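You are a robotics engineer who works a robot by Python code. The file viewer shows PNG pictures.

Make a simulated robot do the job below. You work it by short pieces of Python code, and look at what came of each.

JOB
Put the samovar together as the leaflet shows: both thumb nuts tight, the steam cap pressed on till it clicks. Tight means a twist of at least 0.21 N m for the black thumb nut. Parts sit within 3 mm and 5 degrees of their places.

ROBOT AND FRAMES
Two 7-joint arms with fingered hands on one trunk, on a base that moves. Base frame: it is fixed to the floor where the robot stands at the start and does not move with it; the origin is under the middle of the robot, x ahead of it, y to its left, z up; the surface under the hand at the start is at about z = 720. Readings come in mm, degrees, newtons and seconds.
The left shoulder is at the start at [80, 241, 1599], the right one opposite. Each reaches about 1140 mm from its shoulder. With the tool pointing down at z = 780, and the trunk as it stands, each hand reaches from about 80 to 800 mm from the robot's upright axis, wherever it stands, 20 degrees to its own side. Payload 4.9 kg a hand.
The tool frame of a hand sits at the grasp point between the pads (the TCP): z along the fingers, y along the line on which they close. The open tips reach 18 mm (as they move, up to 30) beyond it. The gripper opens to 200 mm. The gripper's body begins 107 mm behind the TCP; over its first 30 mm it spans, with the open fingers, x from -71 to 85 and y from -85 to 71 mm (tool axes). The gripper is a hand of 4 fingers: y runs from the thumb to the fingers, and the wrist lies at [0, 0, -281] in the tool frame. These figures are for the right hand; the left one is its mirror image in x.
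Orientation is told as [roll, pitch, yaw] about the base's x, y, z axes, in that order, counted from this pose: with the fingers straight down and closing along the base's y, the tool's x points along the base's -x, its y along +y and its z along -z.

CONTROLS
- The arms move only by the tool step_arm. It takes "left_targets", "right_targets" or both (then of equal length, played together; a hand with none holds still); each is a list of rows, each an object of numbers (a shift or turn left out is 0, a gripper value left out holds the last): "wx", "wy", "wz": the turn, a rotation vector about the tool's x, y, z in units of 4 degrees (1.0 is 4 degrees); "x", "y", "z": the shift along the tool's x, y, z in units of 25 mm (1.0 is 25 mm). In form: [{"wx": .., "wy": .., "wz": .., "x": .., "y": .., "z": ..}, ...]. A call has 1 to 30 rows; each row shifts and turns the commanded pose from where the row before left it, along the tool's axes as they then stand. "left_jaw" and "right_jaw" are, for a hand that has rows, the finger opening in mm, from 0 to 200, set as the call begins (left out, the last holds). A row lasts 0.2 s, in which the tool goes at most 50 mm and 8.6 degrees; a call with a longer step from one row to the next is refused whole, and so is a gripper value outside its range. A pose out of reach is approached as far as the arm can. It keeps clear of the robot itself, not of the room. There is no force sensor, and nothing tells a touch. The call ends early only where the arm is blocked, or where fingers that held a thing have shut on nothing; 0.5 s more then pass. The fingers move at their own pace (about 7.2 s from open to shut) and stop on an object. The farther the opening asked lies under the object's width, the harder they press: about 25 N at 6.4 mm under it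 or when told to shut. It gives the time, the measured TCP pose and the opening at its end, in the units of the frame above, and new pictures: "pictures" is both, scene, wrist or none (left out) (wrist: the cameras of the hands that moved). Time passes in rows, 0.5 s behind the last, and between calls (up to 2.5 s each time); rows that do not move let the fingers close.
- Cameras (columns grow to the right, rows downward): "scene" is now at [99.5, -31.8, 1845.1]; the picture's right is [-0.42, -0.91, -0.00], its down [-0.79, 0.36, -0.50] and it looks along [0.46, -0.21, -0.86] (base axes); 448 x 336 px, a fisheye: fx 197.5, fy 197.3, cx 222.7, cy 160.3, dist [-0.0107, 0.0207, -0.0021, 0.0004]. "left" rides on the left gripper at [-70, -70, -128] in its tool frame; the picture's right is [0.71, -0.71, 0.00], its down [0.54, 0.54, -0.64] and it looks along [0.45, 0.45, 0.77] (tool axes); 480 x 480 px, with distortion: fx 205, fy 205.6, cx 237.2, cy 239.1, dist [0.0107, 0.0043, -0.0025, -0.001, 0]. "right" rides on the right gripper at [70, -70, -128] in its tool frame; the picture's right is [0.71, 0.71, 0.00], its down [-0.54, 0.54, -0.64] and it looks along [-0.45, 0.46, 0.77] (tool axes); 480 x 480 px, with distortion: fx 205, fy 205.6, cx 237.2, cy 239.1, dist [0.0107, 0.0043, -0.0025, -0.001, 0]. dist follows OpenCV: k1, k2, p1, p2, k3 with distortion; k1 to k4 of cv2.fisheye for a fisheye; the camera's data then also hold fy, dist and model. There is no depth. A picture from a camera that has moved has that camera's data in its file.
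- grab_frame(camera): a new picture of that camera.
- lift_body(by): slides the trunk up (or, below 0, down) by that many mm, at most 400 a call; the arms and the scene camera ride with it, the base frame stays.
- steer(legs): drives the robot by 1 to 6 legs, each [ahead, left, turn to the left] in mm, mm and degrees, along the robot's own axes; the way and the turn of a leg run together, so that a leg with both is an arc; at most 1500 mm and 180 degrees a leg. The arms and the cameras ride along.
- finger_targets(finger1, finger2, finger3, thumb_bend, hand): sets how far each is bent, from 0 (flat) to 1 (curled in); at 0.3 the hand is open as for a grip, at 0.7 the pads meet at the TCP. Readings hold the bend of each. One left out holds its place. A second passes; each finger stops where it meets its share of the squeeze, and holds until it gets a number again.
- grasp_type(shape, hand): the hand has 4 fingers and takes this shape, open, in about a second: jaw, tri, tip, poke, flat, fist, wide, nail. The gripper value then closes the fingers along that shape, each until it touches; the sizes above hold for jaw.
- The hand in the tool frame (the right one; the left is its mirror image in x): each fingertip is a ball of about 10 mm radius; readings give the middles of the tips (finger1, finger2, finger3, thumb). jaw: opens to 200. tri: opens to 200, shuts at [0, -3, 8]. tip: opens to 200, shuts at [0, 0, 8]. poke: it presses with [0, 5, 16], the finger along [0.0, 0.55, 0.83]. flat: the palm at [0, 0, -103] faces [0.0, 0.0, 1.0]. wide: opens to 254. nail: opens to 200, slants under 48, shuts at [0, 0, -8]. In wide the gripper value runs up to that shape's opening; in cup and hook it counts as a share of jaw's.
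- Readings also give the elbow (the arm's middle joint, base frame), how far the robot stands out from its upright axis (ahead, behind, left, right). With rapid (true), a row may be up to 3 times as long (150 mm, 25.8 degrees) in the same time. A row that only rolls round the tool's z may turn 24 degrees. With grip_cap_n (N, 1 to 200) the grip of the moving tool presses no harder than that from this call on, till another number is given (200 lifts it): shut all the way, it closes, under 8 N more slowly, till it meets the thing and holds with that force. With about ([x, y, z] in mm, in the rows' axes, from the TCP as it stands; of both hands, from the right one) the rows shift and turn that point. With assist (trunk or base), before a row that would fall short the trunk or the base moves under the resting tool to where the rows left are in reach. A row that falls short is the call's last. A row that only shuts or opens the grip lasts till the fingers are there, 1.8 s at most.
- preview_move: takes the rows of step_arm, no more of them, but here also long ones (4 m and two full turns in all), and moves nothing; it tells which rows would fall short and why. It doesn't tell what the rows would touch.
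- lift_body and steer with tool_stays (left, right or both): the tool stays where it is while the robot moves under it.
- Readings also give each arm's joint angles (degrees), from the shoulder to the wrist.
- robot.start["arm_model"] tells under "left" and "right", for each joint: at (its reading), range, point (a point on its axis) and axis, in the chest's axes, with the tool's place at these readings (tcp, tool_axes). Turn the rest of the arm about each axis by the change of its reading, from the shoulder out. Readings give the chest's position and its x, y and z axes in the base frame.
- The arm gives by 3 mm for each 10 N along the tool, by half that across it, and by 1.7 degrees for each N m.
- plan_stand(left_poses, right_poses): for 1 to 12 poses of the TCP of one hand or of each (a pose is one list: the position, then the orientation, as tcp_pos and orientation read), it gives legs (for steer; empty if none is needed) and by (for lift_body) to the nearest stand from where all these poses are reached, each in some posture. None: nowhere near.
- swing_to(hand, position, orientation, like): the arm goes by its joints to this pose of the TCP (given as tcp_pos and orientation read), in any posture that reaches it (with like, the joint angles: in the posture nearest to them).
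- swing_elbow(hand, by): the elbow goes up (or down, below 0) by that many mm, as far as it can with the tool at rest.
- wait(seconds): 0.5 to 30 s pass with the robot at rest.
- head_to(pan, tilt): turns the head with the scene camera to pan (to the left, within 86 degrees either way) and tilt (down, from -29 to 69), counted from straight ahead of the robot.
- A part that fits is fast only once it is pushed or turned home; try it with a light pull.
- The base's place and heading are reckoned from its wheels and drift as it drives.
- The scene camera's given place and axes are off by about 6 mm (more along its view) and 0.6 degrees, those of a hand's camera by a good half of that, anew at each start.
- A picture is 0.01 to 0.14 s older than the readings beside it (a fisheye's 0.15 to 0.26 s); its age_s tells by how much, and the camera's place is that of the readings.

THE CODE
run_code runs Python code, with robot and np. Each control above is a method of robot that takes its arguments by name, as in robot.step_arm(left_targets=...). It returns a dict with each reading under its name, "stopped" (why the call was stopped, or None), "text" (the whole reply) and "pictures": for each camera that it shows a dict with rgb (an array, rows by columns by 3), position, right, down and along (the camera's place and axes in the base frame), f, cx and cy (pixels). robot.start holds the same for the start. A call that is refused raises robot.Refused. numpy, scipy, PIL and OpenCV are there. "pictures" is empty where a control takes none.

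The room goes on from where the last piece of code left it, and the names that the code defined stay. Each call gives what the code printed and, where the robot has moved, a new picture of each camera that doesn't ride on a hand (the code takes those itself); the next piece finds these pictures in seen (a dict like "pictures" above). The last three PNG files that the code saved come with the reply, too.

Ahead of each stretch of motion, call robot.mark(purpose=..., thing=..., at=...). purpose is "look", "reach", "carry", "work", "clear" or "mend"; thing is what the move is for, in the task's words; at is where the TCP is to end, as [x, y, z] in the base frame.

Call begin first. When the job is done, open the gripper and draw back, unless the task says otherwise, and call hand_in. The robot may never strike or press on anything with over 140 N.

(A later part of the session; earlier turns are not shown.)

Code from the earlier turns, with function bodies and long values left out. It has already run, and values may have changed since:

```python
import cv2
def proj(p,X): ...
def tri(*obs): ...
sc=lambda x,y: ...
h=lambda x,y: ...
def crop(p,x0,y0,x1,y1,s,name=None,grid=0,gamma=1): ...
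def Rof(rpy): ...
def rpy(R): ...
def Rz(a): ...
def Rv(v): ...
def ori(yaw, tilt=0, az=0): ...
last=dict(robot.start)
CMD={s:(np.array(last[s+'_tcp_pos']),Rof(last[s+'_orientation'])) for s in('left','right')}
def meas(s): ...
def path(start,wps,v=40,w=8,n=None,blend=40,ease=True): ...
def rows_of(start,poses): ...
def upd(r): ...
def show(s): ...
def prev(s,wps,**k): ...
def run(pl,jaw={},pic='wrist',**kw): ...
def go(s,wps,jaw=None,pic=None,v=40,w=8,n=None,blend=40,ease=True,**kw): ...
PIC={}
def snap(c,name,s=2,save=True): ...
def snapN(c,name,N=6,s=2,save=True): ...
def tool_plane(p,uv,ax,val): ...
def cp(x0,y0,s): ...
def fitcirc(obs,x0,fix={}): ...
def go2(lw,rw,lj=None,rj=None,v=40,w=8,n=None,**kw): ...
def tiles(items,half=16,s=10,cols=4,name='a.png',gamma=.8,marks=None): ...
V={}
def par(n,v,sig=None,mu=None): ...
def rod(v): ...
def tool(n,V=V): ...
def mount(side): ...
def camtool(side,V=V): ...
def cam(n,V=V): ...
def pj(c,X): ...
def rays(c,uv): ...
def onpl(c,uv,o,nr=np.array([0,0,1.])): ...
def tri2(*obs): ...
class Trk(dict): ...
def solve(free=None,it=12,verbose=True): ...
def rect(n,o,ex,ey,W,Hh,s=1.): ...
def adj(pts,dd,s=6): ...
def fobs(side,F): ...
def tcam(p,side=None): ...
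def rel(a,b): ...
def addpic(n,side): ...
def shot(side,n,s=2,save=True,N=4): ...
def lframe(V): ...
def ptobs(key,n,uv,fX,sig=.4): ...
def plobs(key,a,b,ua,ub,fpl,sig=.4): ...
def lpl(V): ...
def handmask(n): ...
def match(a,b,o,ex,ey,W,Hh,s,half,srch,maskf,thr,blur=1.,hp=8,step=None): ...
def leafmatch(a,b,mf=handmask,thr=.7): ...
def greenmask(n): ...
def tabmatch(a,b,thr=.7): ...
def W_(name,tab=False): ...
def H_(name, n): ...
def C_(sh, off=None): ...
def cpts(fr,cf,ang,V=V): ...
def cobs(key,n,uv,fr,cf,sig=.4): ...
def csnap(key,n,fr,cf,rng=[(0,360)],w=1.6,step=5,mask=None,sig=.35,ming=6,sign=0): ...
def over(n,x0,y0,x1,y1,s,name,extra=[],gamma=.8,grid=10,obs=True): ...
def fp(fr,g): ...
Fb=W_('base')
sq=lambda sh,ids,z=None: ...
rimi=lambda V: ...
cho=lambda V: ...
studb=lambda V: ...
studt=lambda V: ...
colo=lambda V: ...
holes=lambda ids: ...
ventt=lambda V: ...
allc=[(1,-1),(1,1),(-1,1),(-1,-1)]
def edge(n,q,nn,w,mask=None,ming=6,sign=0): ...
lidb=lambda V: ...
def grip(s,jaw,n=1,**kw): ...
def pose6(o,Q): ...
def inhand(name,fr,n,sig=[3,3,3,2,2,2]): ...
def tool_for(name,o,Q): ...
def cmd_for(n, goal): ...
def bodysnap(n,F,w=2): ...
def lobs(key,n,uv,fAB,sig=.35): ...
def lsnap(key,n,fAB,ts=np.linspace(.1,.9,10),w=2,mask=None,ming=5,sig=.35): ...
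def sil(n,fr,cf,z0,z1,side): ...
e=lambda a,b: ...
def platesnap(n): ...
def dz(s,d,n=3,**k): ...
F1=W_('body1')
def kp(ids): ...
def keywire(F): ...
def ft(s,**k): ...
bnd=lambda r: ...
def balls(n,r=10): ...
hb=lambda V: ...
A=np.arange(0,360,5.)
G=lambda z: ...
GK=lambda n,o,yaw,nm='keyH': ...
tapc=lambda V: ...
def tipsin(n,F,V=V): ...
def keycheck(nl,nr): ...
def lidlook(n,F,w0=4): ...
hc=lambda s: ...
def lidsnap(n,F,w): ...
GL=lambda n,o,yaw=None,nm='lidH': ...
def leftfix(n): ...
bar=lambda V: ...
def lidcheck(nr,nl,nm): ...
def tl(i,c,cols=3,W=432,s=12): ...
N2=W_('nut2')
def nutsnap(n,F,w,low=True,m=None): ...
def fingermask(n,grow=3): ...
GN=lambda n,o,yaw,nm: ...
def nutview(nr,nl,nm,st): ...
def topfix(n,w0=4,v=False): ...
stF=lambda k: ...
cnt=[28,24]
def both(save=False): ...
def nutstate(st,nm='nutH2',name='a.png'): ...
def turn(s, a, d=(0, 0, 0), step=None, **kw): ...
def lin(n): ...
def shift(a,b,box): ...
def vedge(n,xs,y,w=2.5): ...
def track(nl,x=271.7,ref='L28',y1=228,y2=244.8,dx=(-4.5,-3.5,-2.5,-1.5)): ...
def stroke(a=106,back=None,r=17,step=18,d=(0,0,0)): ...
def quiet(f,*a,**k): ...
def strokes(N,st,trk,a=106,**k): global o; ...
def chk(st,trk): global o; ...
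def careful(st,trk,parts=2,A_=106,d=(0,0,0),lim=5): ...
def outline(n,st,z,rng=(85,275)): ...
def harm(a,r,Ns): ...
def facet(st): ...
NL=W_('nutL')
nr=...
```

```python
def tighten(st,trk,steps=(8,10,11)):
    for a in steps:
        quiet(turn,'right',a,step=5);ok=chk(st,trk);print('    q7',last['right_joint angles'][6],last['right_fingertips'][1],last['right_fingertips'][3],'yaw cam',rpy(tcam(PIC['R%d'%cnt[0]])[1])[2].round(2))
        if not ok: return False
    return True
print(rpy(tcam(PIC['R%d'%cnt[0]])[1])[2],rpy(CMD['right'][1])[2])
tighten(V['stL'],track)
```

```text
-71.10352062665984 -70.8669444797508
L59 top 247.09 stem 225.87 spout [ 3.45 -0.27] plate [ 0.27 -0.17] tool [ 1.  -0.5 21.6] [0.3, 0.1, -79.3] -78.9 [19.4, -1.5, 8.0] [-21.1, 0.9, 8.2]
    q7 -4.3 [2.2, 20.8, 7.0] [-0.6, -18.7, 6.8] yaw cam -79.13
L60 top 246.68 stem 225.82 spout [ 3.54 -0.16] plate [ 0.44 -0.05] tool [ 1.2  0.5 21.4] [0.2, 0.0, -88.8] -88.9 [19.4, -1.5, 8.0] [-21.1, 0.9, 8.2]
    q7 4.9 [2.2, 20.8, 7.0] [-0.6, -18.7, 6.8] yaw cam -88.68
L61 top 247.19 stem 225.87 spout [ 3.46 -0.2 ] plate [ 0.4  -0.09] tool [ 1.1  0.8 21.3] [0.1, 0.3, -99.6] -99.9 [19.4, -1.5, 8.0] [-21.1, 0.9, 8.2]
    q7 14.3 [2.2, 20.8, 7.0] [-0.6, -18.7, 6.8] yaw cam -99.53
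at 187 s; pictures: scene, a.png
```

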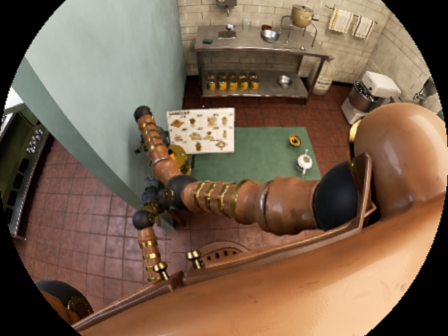

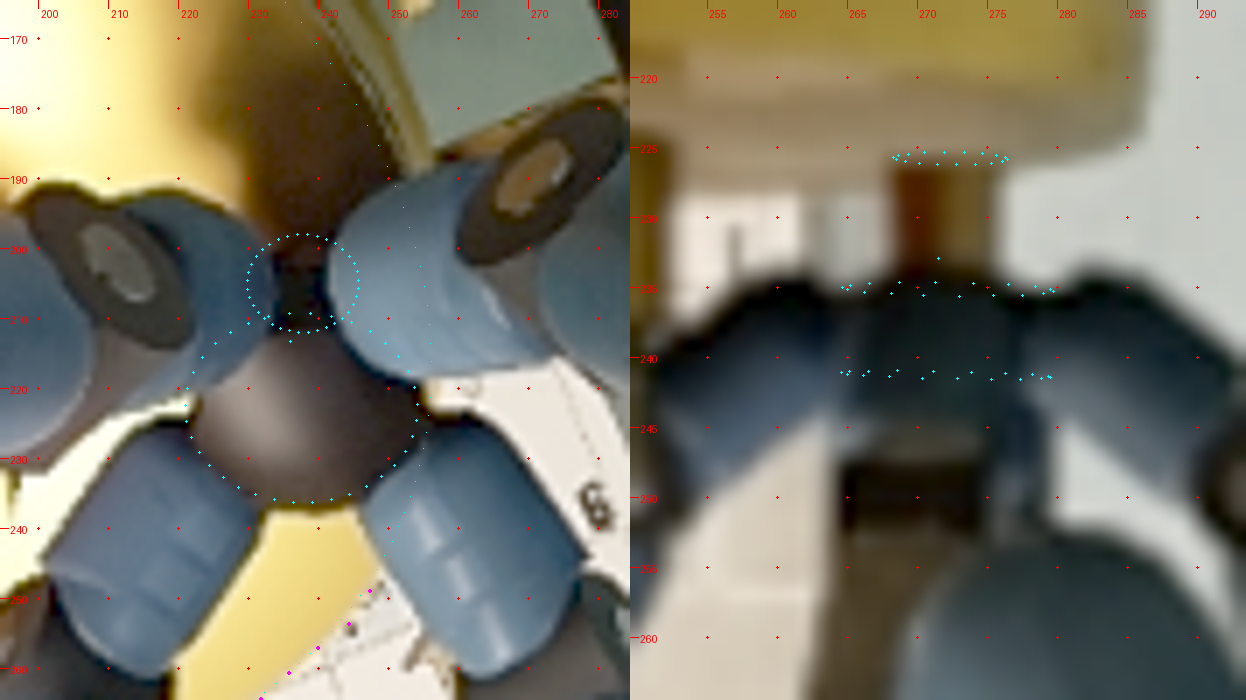

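```python
quiet(grip,'right',38,1);nr,nl=both();print('open',last['right_orientation'],rpy(tcam(PIC[nr])[1])[2].round(2),last['right_joint angles'][6],last['right_fingertips'])
quiet(turn,'right',-29,step=15);quiet(grip,'right',0,1);chk(V['stL'],track)
tighten(V['stL'],track,(12,12))
```

```text
open [0.0, 0.3, -100.1] -100.04 14.8 [[27.5, -1.3, 7.8], [0.0, 29.3, 8.6], [-29.0, 0.2, 7.9], [0.0, -27.9, 8.2]]
L63 top 245.16 stem 225.85 spout [ 3.33 -0.14] plate [ 0.24 -0.06] tool [ 0.8 -0.2 21. ] [0.2, 0.3, -71.1] -70.9 [18.7, -0.3, 7.0] [-21.1, 0.6, 6.4]
L64 top 247.12 stem 225.92 spout [ 3.52 -0.28] plate [ 0.25 -0.12] tool [ 1.6 -0.1 21. ] [-0.1, 0.3, -83.1] -82.9 [18.7, -3.1, 7.2] [-20.3, 3.2, 7.5]
    q7 -0.6 [2.6, 21.7, 6.8] [0.1, -19.1, 6.4] yaw cam -83.03
L65 top 246.70 stem 225.92 spout [ 5.74 -0.43] plate [ 0.43 -0.03] tool [ 2.4  0.1 20.9] [0.2, 0.3, -94.7] -94.9 [18.2, -1.5, 7.1] [-20.0, 2.0, 6.5]
    q7 9.8 [2.6, 21.7, 6.8] [0.1, -19.1, 6.4] yaw cam -94.73
at 194 s; pictures: scene, a.png
```

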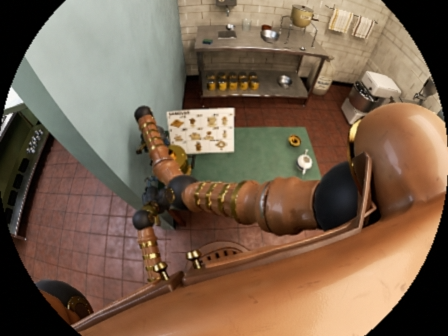

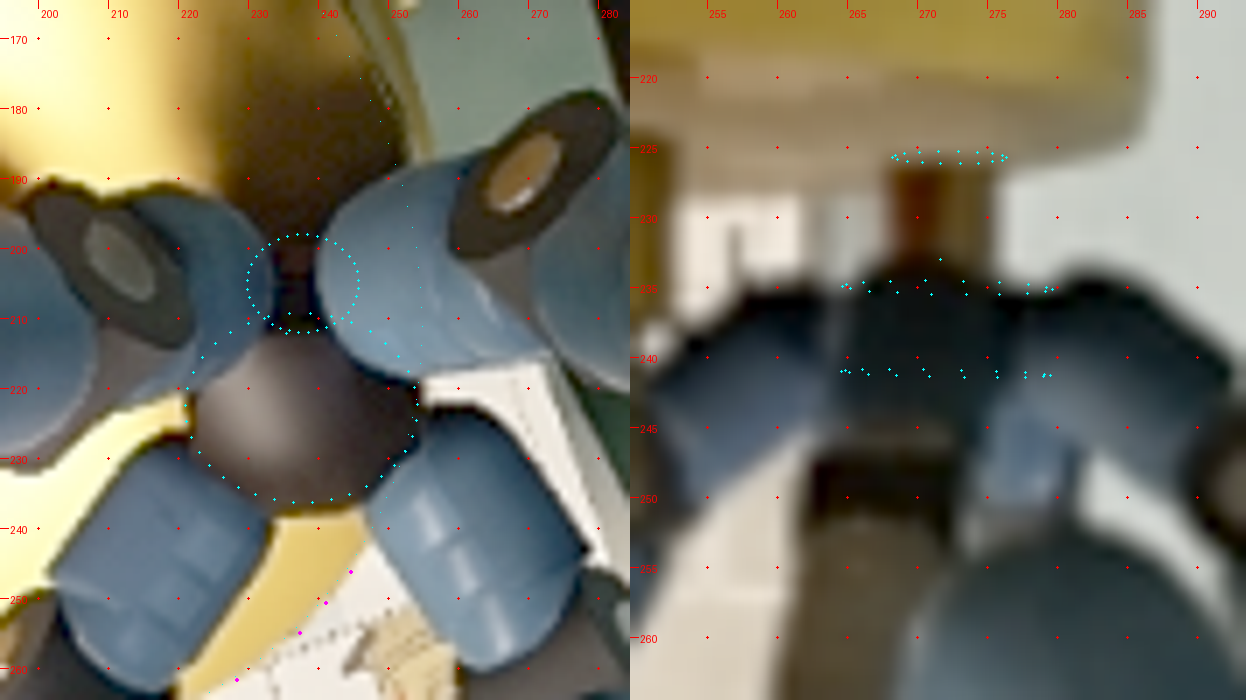

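```python
grip('right',0,2,grip_cap_n=40)
tighten(V['stL'],track,(5,))
nr='R%d'%cnt[0]
print(leafmatch('L1',nr,fingermask))
over(nr,40,0,330,270,4,'b.png',[fp(Fb,sq('plate',allc))(V),cpts(F1,C_('tapo'),A),fp(F1,lambda V:np.array(bar(V))*[1,-1,1])(V)],grid=0)
```

```text
right t 194.3 pos [743.3  49.2 991.6] ori [0.3, 0.3, -94.6] err [ 0.3 -2.2  2.5] [-0.01 -0.26  0.27] w 23.0 stop None
   q [-48.1, 45.4, 52.5, 59.3, -34.1, -90.4, 9.7] tips [[18.2, -1.5, 7.1], [2.2, 20.9, 6.5], [-20.0, 2.0, 6.5], [0.1, -19.1, 6.4]] chest [4.8, 1.8, 1599.3]
L66 top 244.68 stem 226.02 spout [ 5.7 -0.6] plate [ 0.52 -0.09] tool [ 2.5  0.5 20.9] [0.1, 0.0, -99.7] -99.9 [18.2, -1.5, 7.1] [-20.0, 2.0, 6.5]
    q7 14.7 [2.2, 20.9, 6.5] [0.1, -19.1, 6.4] yaw cam -99.72
5
at 195 s; pictures: scene, a.png, b.png
```

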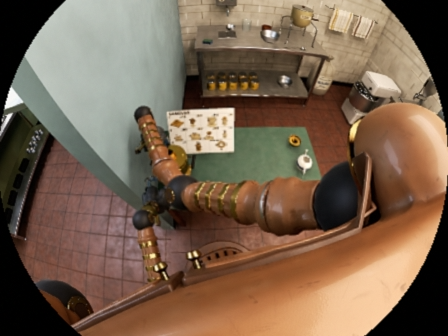

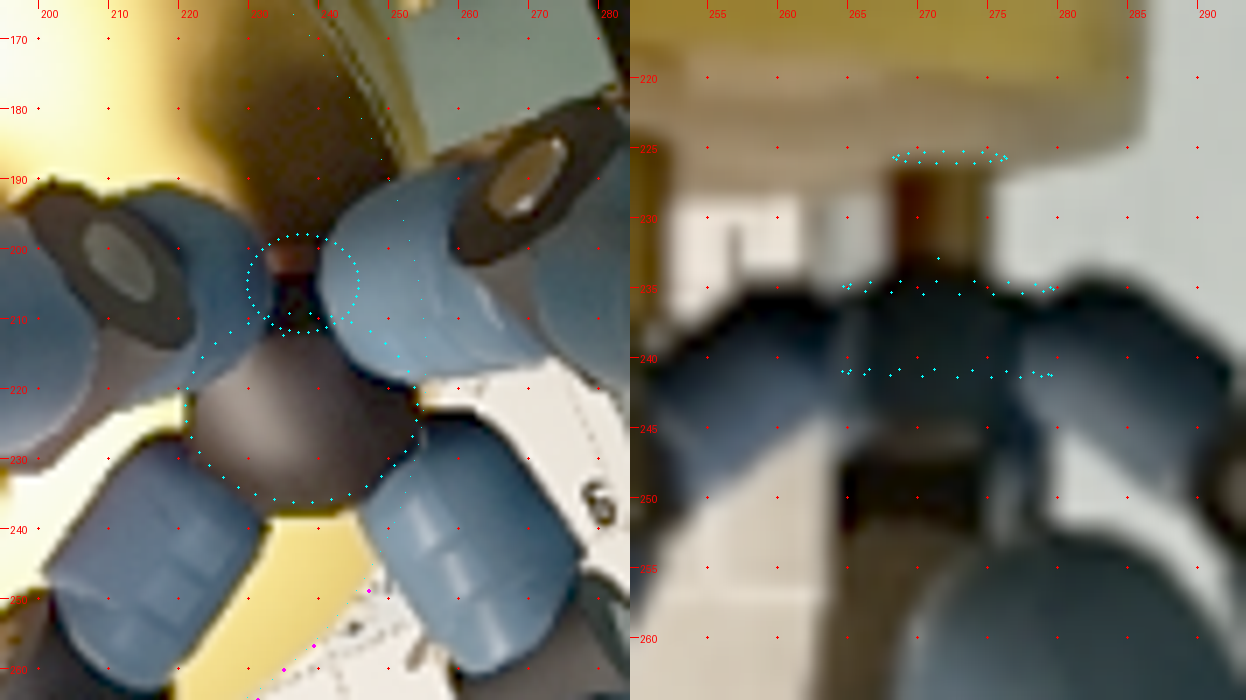

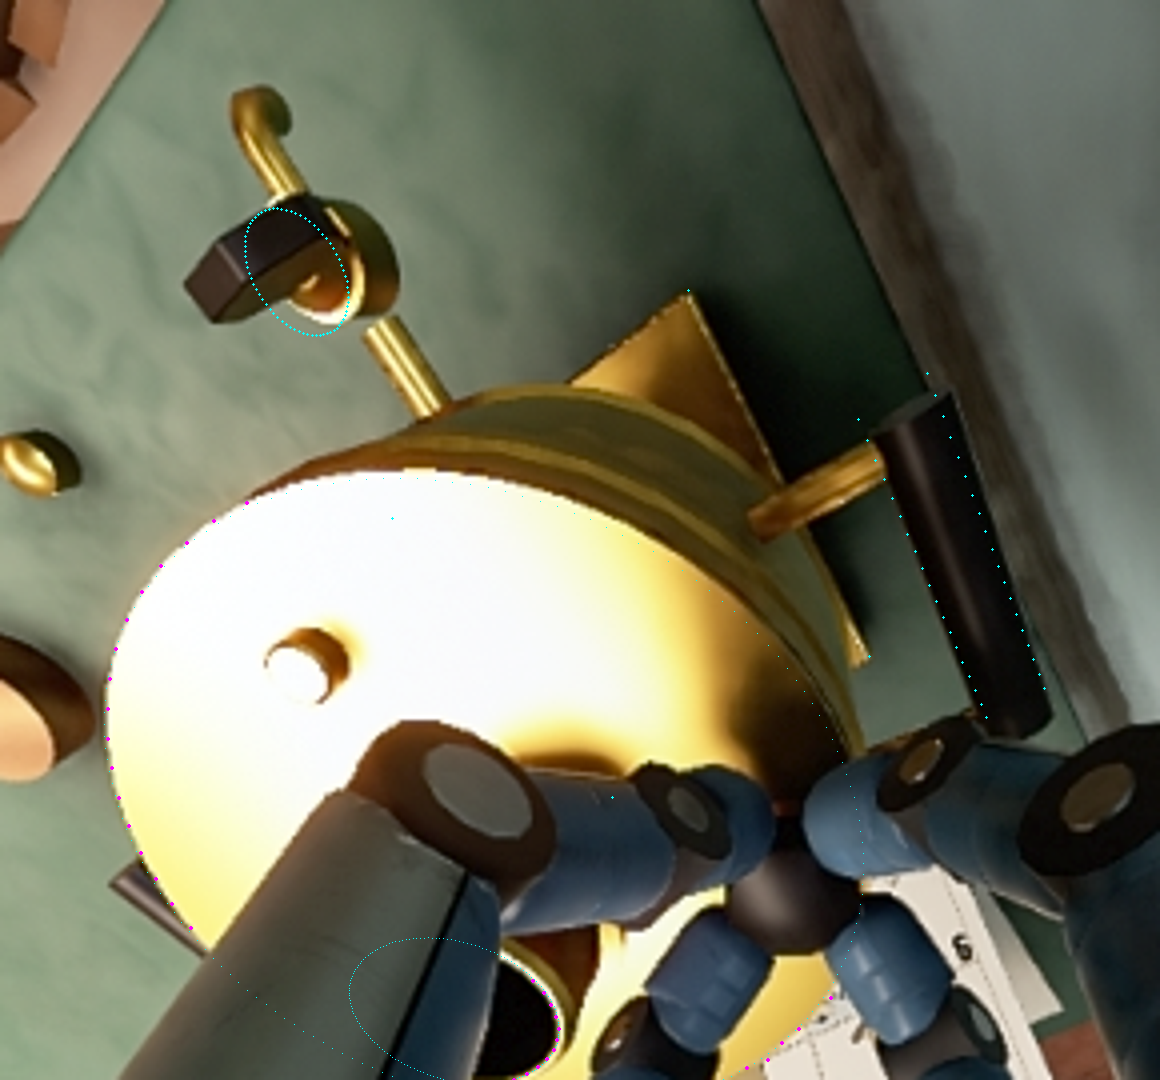

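```python
ids=[62,63,64,65,67,68,69,70];print(cnt,[rpy(PIC['R%d'%k]['cmd'][1])[2].round() for k in ids])
tiles([(PIC['R%d'%k],np.array([238,224])) for k in ids],19,9,4,'a.png',.45)
tiles([(PIC['L%d'%(k-4)],np.array([271.7,231])+shift('L28','L%d'%(k-4),(183,195,292,219))) for k in ids],8,20,4,'b.png',.6)
over('R66',205,190,275,260,12,'c.png',gamma=.45,obs=False)
```

```text
[70, 66] [np.float64(-71.0), np.float64(-79.0), np.float64(-89.0), np.float64(-100.0), np.float64(-71.0), np.float64(-83.0), np.float64(-95.0), np.float64(-100.0)]
at 195 s; pictures: a.png, b.png, c.png
```

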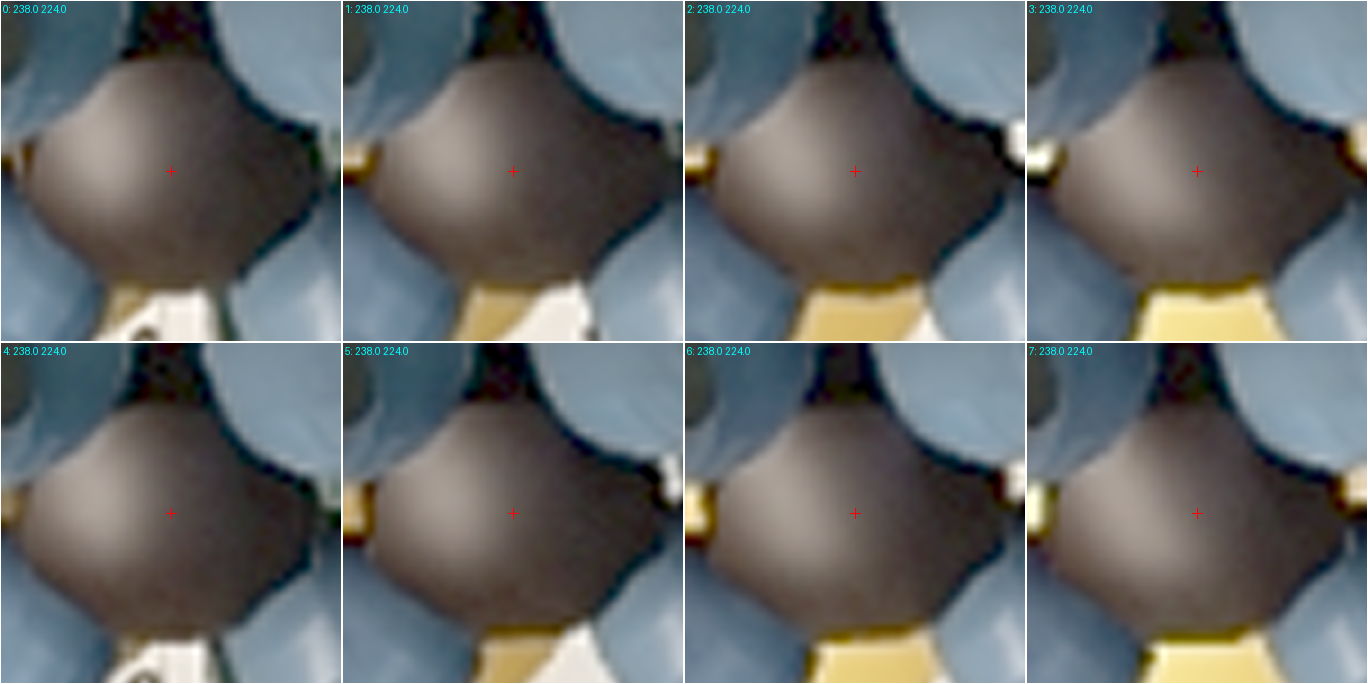

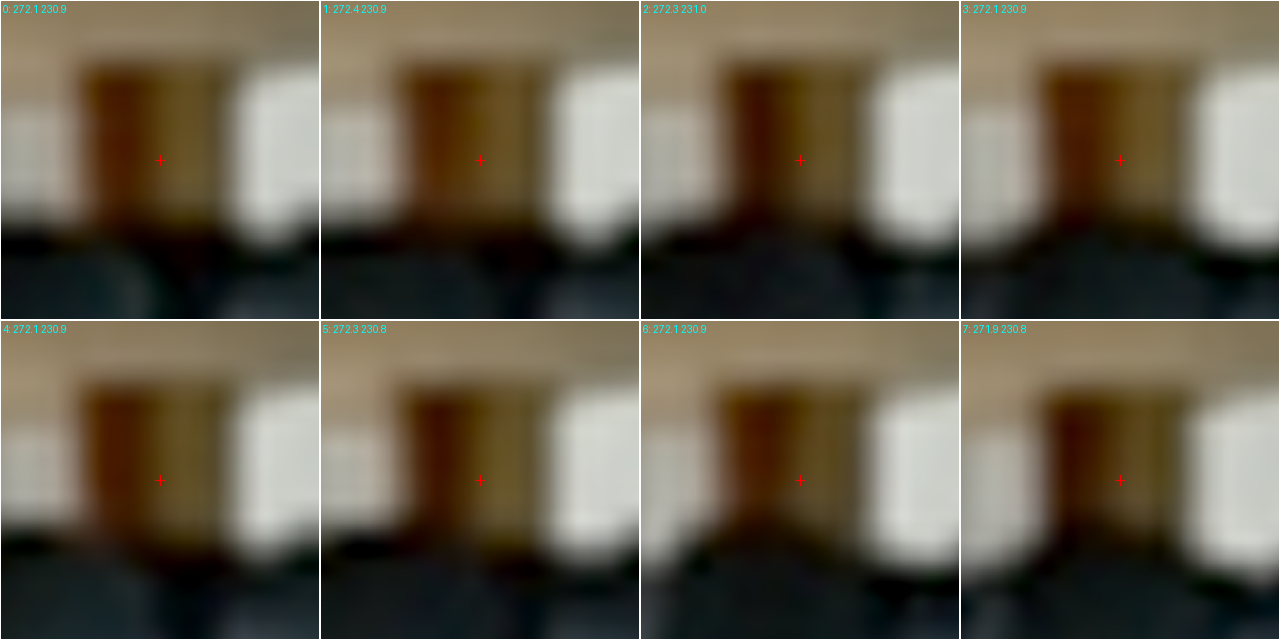

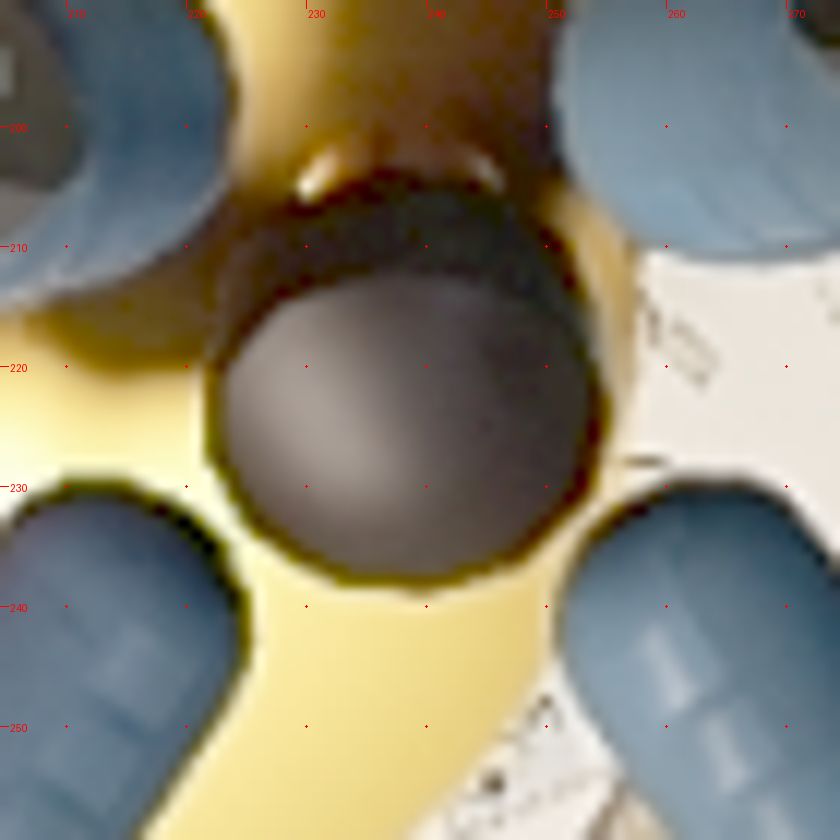

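```python
def yawerr(): return ((rpy(tcam(PIC['R%d'%cnt[0]])[1])[2]+last['right_orientation'][2])/2-rpy(CMD['right'][1])[2]).round(2)
def tstroke(st,trk,back,steps):
    y0=yawerr();q0=last['right_joint angles'][6];quiet(grip,'right',38,1);nr,nl=both();print('spring',(y0-yawerr()).round(2),'q7',round(last['right_joint angles'][6]-q0,1));topfix(nr)
    print('facet',harm(*outline(nr,st,960.5,(80,280)),(12,)))
    quiet(turn,'right',-back,step=15);quiet(grip,'right',0,1)
    return tighten(st,trk,steps)
print('facet',harm(*outline('R60',V['nutL'],960.5,(80,280)),(12,)));topfix('R66');print('facet',harm(*outline('R66',V['nutL'],960.5,(80,280)),(12,)))
tstroke(V['nutL'][:3]+[0,0,11],track,27,(15,13))
```

```text
facet [(12, 0.06, -4.4)]
facet [(12, 0.15, 11.0)]
spring 0.57 q7 0.5
facet [(12, 0.18, -5.7)]
L68 top 246.81 stem 225.91 spout [ 5.41 -0.45] plate [ 0.15 -0.16] tool [ 1.3  0.2 21.6] [0.0, 0.3, -87.5] -87.9 [17.7, -3.1, 7.8] [-21.6, 3.4, 7.7]
    q7 3.2 [4.6, 19.7, 8.8] [0.0, -17.7, 7.6] yaw cam -87.56
L69 top 244.49 stem 225.95 spout [ 6.16 -0.28] plate [ 0.31 -0.03] tool [ 1.8  0.9 21.5] [0.2, 0.3, -100.3] -100.9 [17.7, -3.1, 7.8] [-21.6, 3.4, 7.7]
    q7 15.1 [4.6, 20.9, 7.9] [-0.1, -18.4, 6.5] yaw cam -100.15
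at 201 s; pictures: scene, a.png
```

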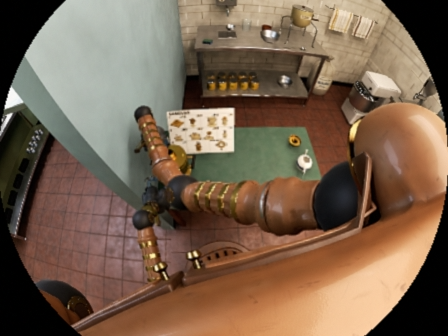

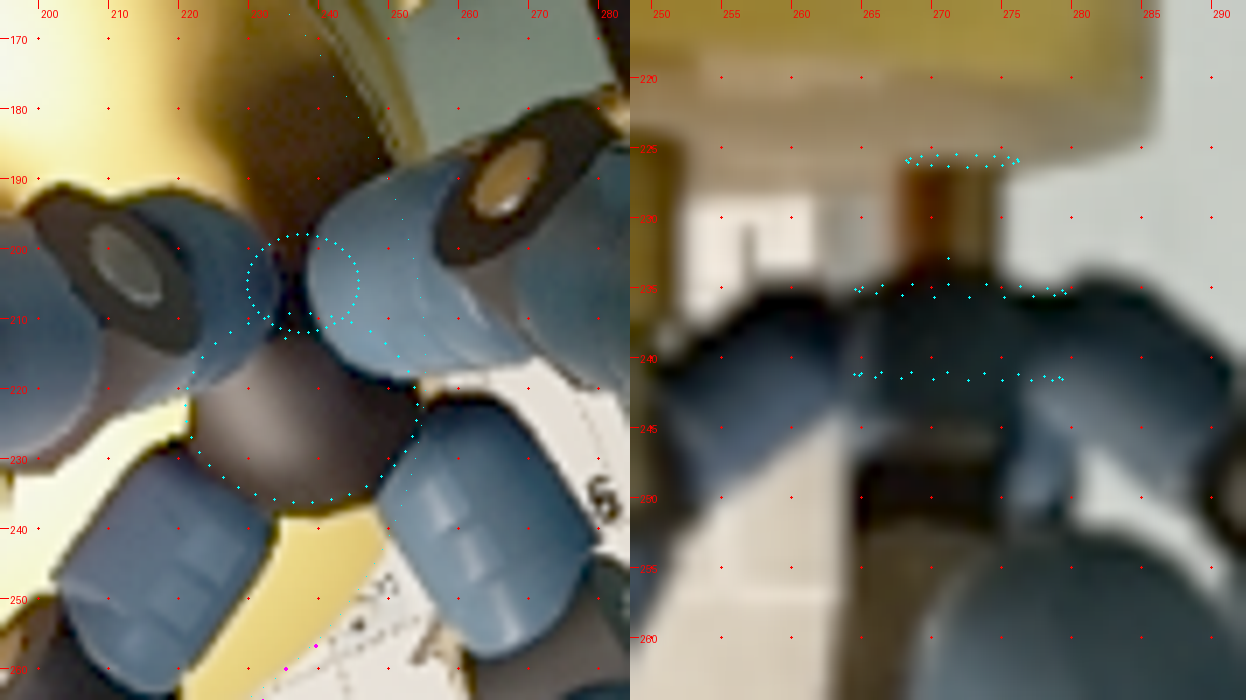

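```python
robot.mark(purpose='clear',thing='first thumb nut',at=[742,49,1045])
y0=yawerr();q0=last['right_joint angles'][6];quiet(grip,'right',38,1);nr,nl=both();print('spring',(y0-yawerr()).round(2),'q7',round(last['right_joint angles'][6]-q0,1));topfix(nr);o=track(nl)
print('facet',harm(*outline(nr,V['nutL'],960.5,(80,280)),(12,)))
rw=[(CMD['right'][0]+[0,0,62],None),((660,-110,1050),ori(-75)),((400,-520,880),ori(-10)),((*V['nut2'][:2],795),ori(0))]
a=prev('right',rw,v=38,blend=15)
if 'every row' in a['text']:
    robot.mark(purpose='reach',thing='second thumb nut',at=[373,-567,750])
    go('right',rw,v=38,blend=15,jaw=42,grip_cap_n=15)
    ft('right',finger2=1.0)
    shot('right','Ra1')
```

```text
spring 0.74 q7 0.8
L70 {'spout': array([ 6.01, -0.25], dtype=float32), 'plate': array([ 0.11, -0.04], dtype=float32), 'body': array([ 0.12, -0.16], dtype=float32), 'holder': array([ 0.08, -0.  ], dtype=float32), 'stem': np.float64(225.96), 'top': np.float64(246.13)}
facet [(12, 0.16, 13.6)]
24 every row is in reach
right fingertips at the last pose, as now bent (base frame): [[341.0, -567.0, 790.0], [370.0, -537.0, 790.0], [400.0, -565.0, 790.0], [370.0, -594.0, 790.0]]
right t 208.7 pos [ 371.3 -567.2  798.7] ori [-0.1, -0.1, -0.2] err [-1.6  0.1  3.7] [-0.1 -0.1 -0.2] w 42.8 stop None
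   q [-50.3, -22.6, 72.1, 87.8, 21.5, -80.9, -113.6] tips [[29.6, -0.5, 7.8], [0.7, 30.6, 9.3], [-31.4, 0.8, 8.4], [-0.4, -31.3, 7.9]] chest [1.6, -2.4, 1599.2]
right t 210.0 pos [ 371.5 -567.1  798.5] ori [-0.1, -0.1, -0.2] err [-1.4  0.2  3.5] [-0.1 -0.1 -0.2] w 27.6 stop None
   q [-50.3, -22.5, 72.1, 87.7, 21.6, -80.9, -113.6] tips [[29.6, -0.5, 7.8], [-0.4, 5.6, -6.2], [-31.4, 0.8, 8.4], [-0.5, -29.8, 8.4]] chest [1.7, -2.6, 1599.2]
   bend [0.62, 0.75, 0.62, 0.61]
at 210 s; pictures: scene, Ra1.png
```

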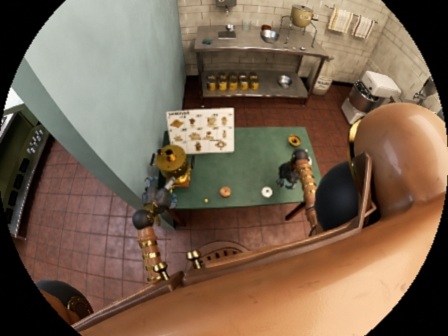

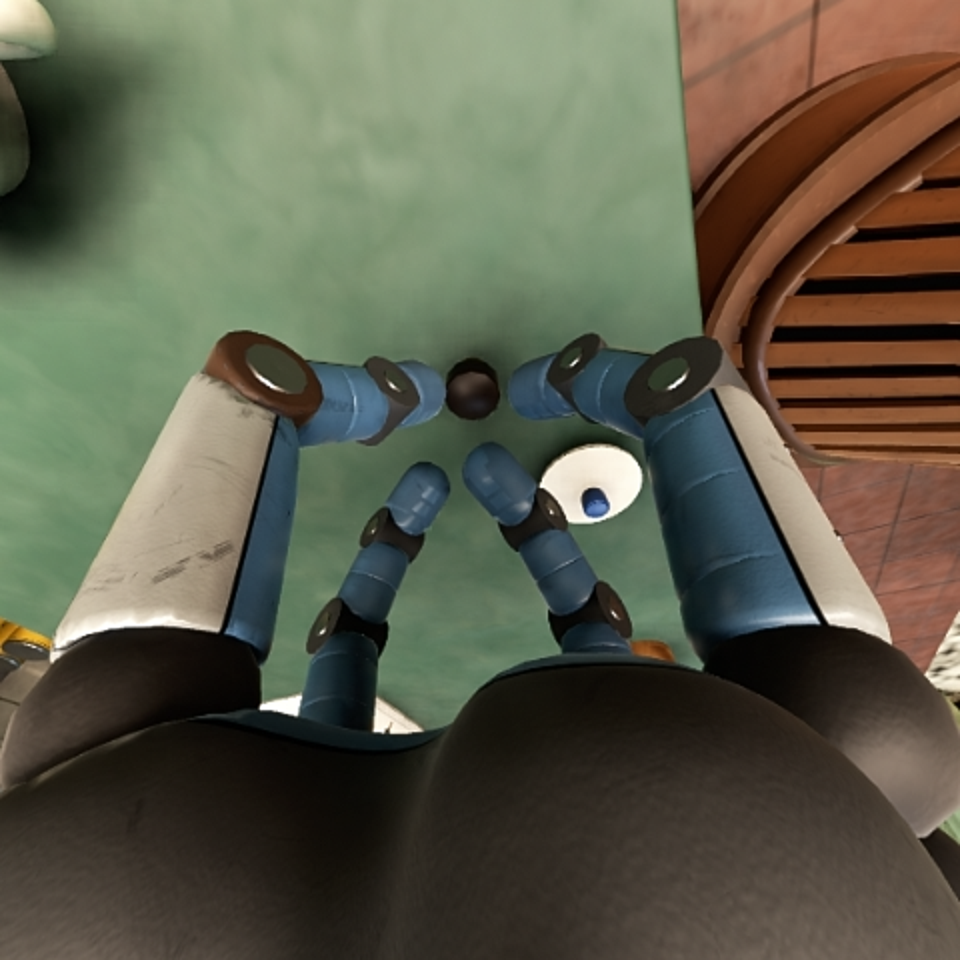

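```python
print(tabmatch('Ra1','R0'),tabmatch('Ra1','R1'))
for w in(4,1.5): nutsnap('Ra1',N2,w);solve(['d_Ra1','nut2'],verbose=w<2)
print(tipsin('Ra1',N2))
upd(robot.wait(seconds=1.5));show('right');print(last['right_bend'])
shot('right','Ra2')
```

```text
6 0
nut2 [ 373.11 -567.51   -0.  ] +- [0.22 0.27 0.01]
{'nt2@R0': 0.38, 'tabRa1R0': 0.44, 'nt@Ra1': 0.3, 'nt_@Ra1': 0.59, 'nb@Ra1': 0.65}
[[-32.47  -0.33  71.09]
 [ -2.46   5.67  85.12]
 [ 28.54   0.71  70.57]
 [ -2.49 -29.76  70.6 ]]
right t 211.5 pos [ 371.5 -567.1  798.5] ori [-0.1, -0.1, -0.2] err [-1.4  0.2  3.5] [-0.1 -0.1 -0.2] w 27.6 stop None
   q [-50.3, -22.5, 72.1, 87.7, 21.6, -80.9, -113.6] tips [[29.6, -0.5, 7.8], [0.0, -21.5, -36.5], [-31.4, 0.8, 8.4], [-0.5, -29.8, 8.4]] chest [1.7, -2.6, 1599.2]
[0.62, 0.91, 0.62, 0.62]
at 211 s; pictures: scene, Ra2.png
```

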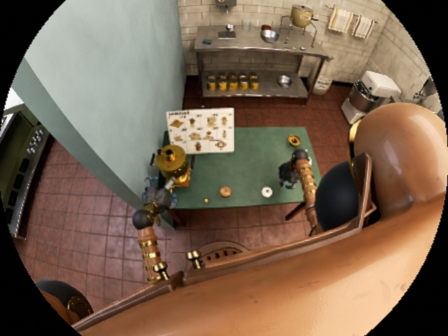

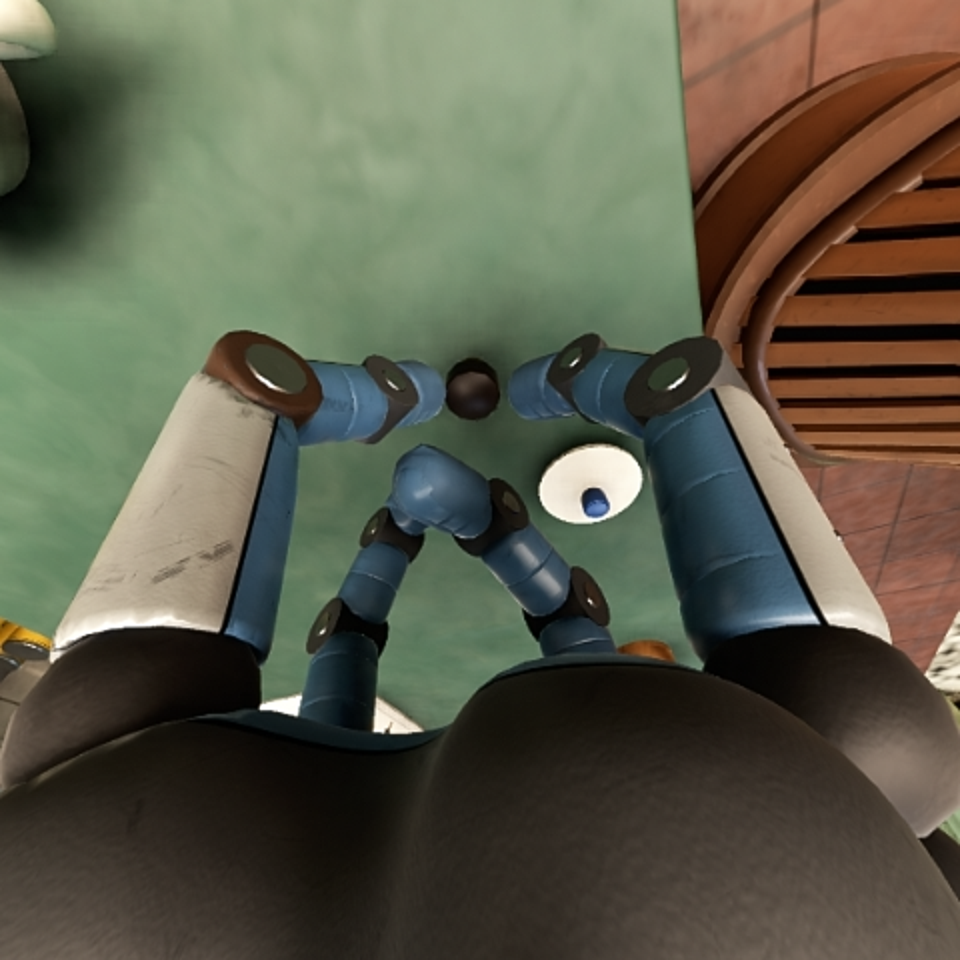

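```python
c=camtool('right');print(onpl(c,[h(508,503),h(590,597)],np.array([10,0,0]),np.array([1.,0,0])))
_fm=fingermask
def fingermask(n,grow=3):
    p=PIC[n];c=camtool(p['side']);m=np.ones((480,480),np.uint8)
    if p['side']=='right': m[326:,236:]=0
    m[350:]=0
    for k,t in enumerate(p['tips']):
        t=np.array(t);r=np.hypot(*t[:2]);u=np.array([*t[:2]/r,0]);Z=np.array([0,0,1.])
        j2=(r+np.interp(r,[50,110],[20 if k<3 else 12.5,0]))*u+Z*(t[2]-np.interp(r,[50,110],[16 if k<3 else 21,23]));j1=np.interp(r,[10,50,90,110],[55,83,96,96])*u+Z*np.interp(r,[10,50,110],[-43,-49,-57]);j0=57*u-140*Z
        if k==3 and t[2]<-15: j2=np.array([0,10,-33.]);j1=np.array([0,-31,-44.]);j0=np.array([0,-57,-140.])
        if k==1 and t[2]<-15: j2=np.array([0,-10,-35.]);j1=np.array([0,31,-46.]);j0=np.array([0,57,-140.])
        for a,b,ra,rb in((t,j2,10,11),(j2,j1,11,12),(j1,j1+(j0-j1)*.6,13,14)):
            for s in np.linspace(0,1,12):
                X=a+s*(b-a);q=(X-c[0])@c[1];uv=pj(c,X)[0]
                cv2.circle(m,(int(uv[0]),int(uv[1])),int(205*(ra+s*(rb-ra))*np.linalg.norm(q)/q[2]**2+grow),0,-1)
    return m
g=cmd_for('Ra1',(np.array([*V['nut2'][:2],V['zt'][0]+24.5+8]),ori(0)))
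go('right',[(g[0]+[0,0,22],g[1]),g],n=4,blend=0)
n='Ra3';shot('right',n,save=False)
for w in(4,1.5): nutsnap(n,N2,w);solve(['d_'+n],verbose=w<2)
T=tipsin(n,N2);print(V['d_'+n],T);off=(T[0]+T[2])/2-[0,0,24]
over(n,180,160,300,290,6,'a.png',[balls(n),cpts(N2,C_('ns'),A[::3])],gamma=.6)
if abs(off[:2]).max()<1.5 and abs(off[2])<2:
    ft('right',finger1=bnd(17),finger3=bnd(17));shot('right','Ra4',save=False);inhand('nut2H',N2,n,[3,3,3,.3,.3,.01])
    for w in(4,1.5): nutsnap('Ra4',H_('nut2H','Ra4'),w);solve(['nut2H'],verbose=w<2)
    over('Ra4',180,160,300,290,6,'b.png',[balls('Ra4')],gamma=.6)
```

```text
[[ 10.     4.55 -30.14]
 [ 10.    44.44 -46.98]]
right t 212.8 pos [ 371.9 -567.3  750.6] ori [0.1, 0.1, -0.3] err [-3.8 -0.1  2. ] [-0.03  0.03 -0.54] w 27.9 stop None
   q [-55.1, -21.0, 75.5, 79.2, 21.0, -74.7, -114.9] tips [[29.6, -0.5, 7.8], [0.0, -25.8, -55.9], [-31.4, 0.8, 8.4], [-0.5, -29.8, 8.4]] chest [1.6, -2.5, 1599.2]
{'nt@Ra3': 0.23, 'nt_@Ra3': 0.53, 'nb@Ra3': 0.96}
[-0.66  0.1  -0.71  0.03 -0.03 -0.  ] [[-31.44   0.49  23.59]
 [ -1.94 -25.12  87.21]
 [ 29.56   1.52  22.97]
 [ -1.48 -28.94  22.9 ]]
right t 214.1 pos [ 373.  -566.6  751.5] ori [0.0, 0.0, -0.3] err [-2.7  0.6  2.9] [-0.13 -0.07 -0.54] w 22.1 stop None
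   q [-55.0, -21.0, 75.4, 79.4, 21.0, -74.8, -114.9] tips [[20.8, 0.0, 11.0], [-0.2, -26.0, -58.1], [-21.8, -0.4, 10.7], [-0.5, -29.8, 8.4]] chest [1.5, -2.3, 1599.2]
   bend [0.65, 1.0, 0.64, 0.62]
nut2H [  0.31  -1.27 -32.71  -0.65   0.13   0.26] +- [0.43 0.39 0.71 0.28 0.29 0.01]
{'nt@Ra4': 0.36, 'nt_@Ra4': 0.5, 'nb@Ra4': 0.79}
at 214 s; pictures: scene, a.png, b.png
```

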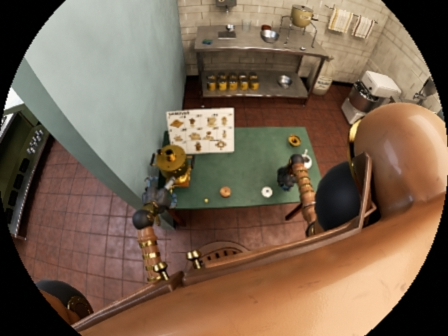

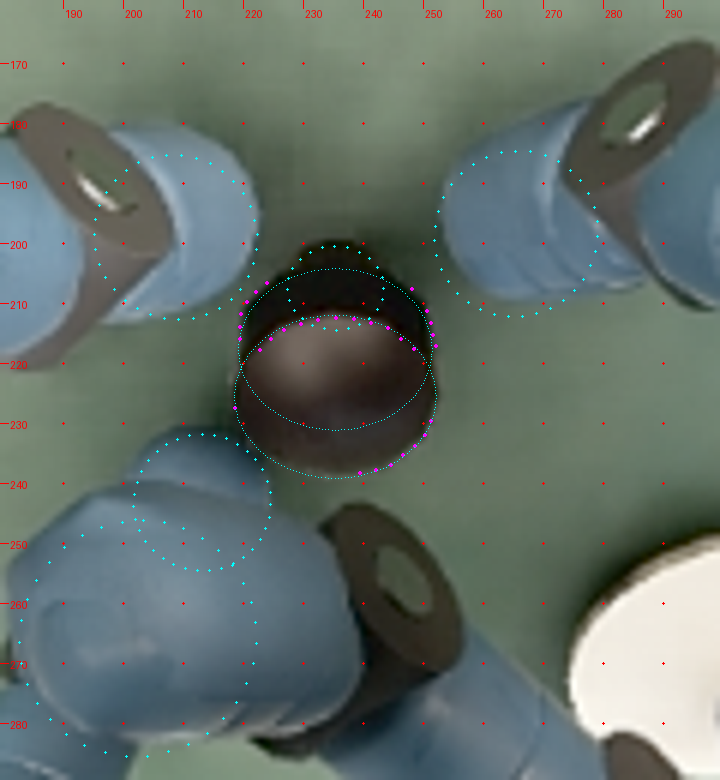

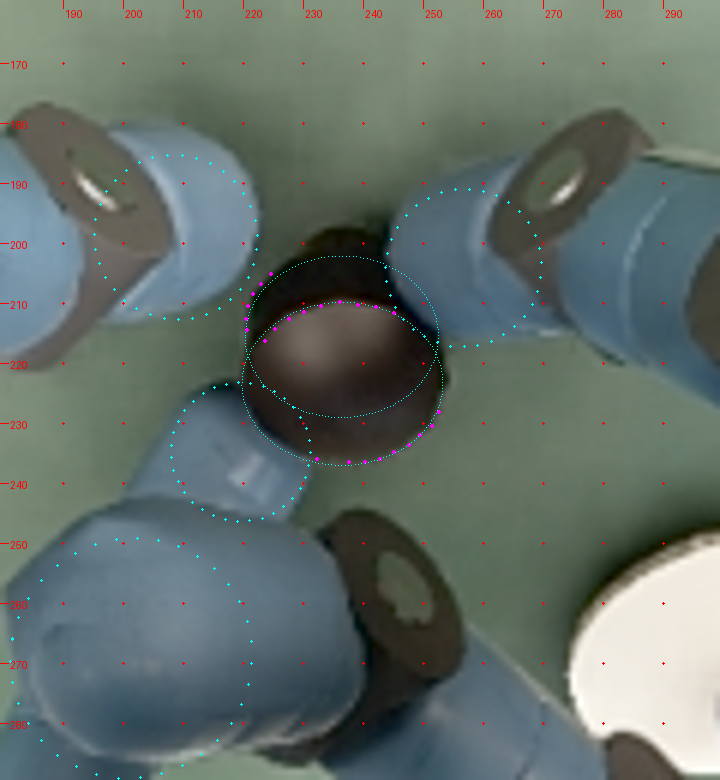

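```python
st=np.array([685.5,-64,971.4])
robot.mark(purpose='carry',thing='second thumb nut onto its stud',at=[686,-64,997])
g=GN('R28',st+[0,0,9],42,'nut2H')
rw=[(CMD['right'][0]+[0,0,70],None),((620,-190,1030),ori(36)),(g[0]+[0,-5,30],g[1]),g]
a=prev('right',rw,v=35,blend=20)
if 'every row' in a['text']:
    go('right',rw,v=35,blend=20)
    nr,nl=both(True);print(nr,nl,leafmatch('L1',nr,fingermask));solve(['d_'+nr],verbose=False);nutview(nr,nl,'nut2H',st)
```

```text
23 every row is in reach
right fingertips at the last pose, as now bent (base frame): [[668.0, -77.0, 1002.0], [702.0, -83.0, 1069.0], [700.0, -49.0, 1002.0], [704.0, -86.0, 1003.0]]
right t 220.2 pos [ 685.8  -63.5 1010.9] ori [0.6, -0.3, 41.6] err [ 1.1 -1.   2. ] [ 0.11 -0.21 -0.56] w 20.9 stop None
   q [-51.3, 33.1, 54.2, 83.4, -26.3, -102.9, -135.8] tips [[20.2, -0.2, 9.9], [-0.2, -26.0, -58.1], [-21.8, -0.4, 10.7], [-0.5, -29.8, 8.4]] chest [4.3, 0.7, 1599.4]
R75 L71 18
at 220 s; pictures: scene, R75.png, a.png, b.png
```

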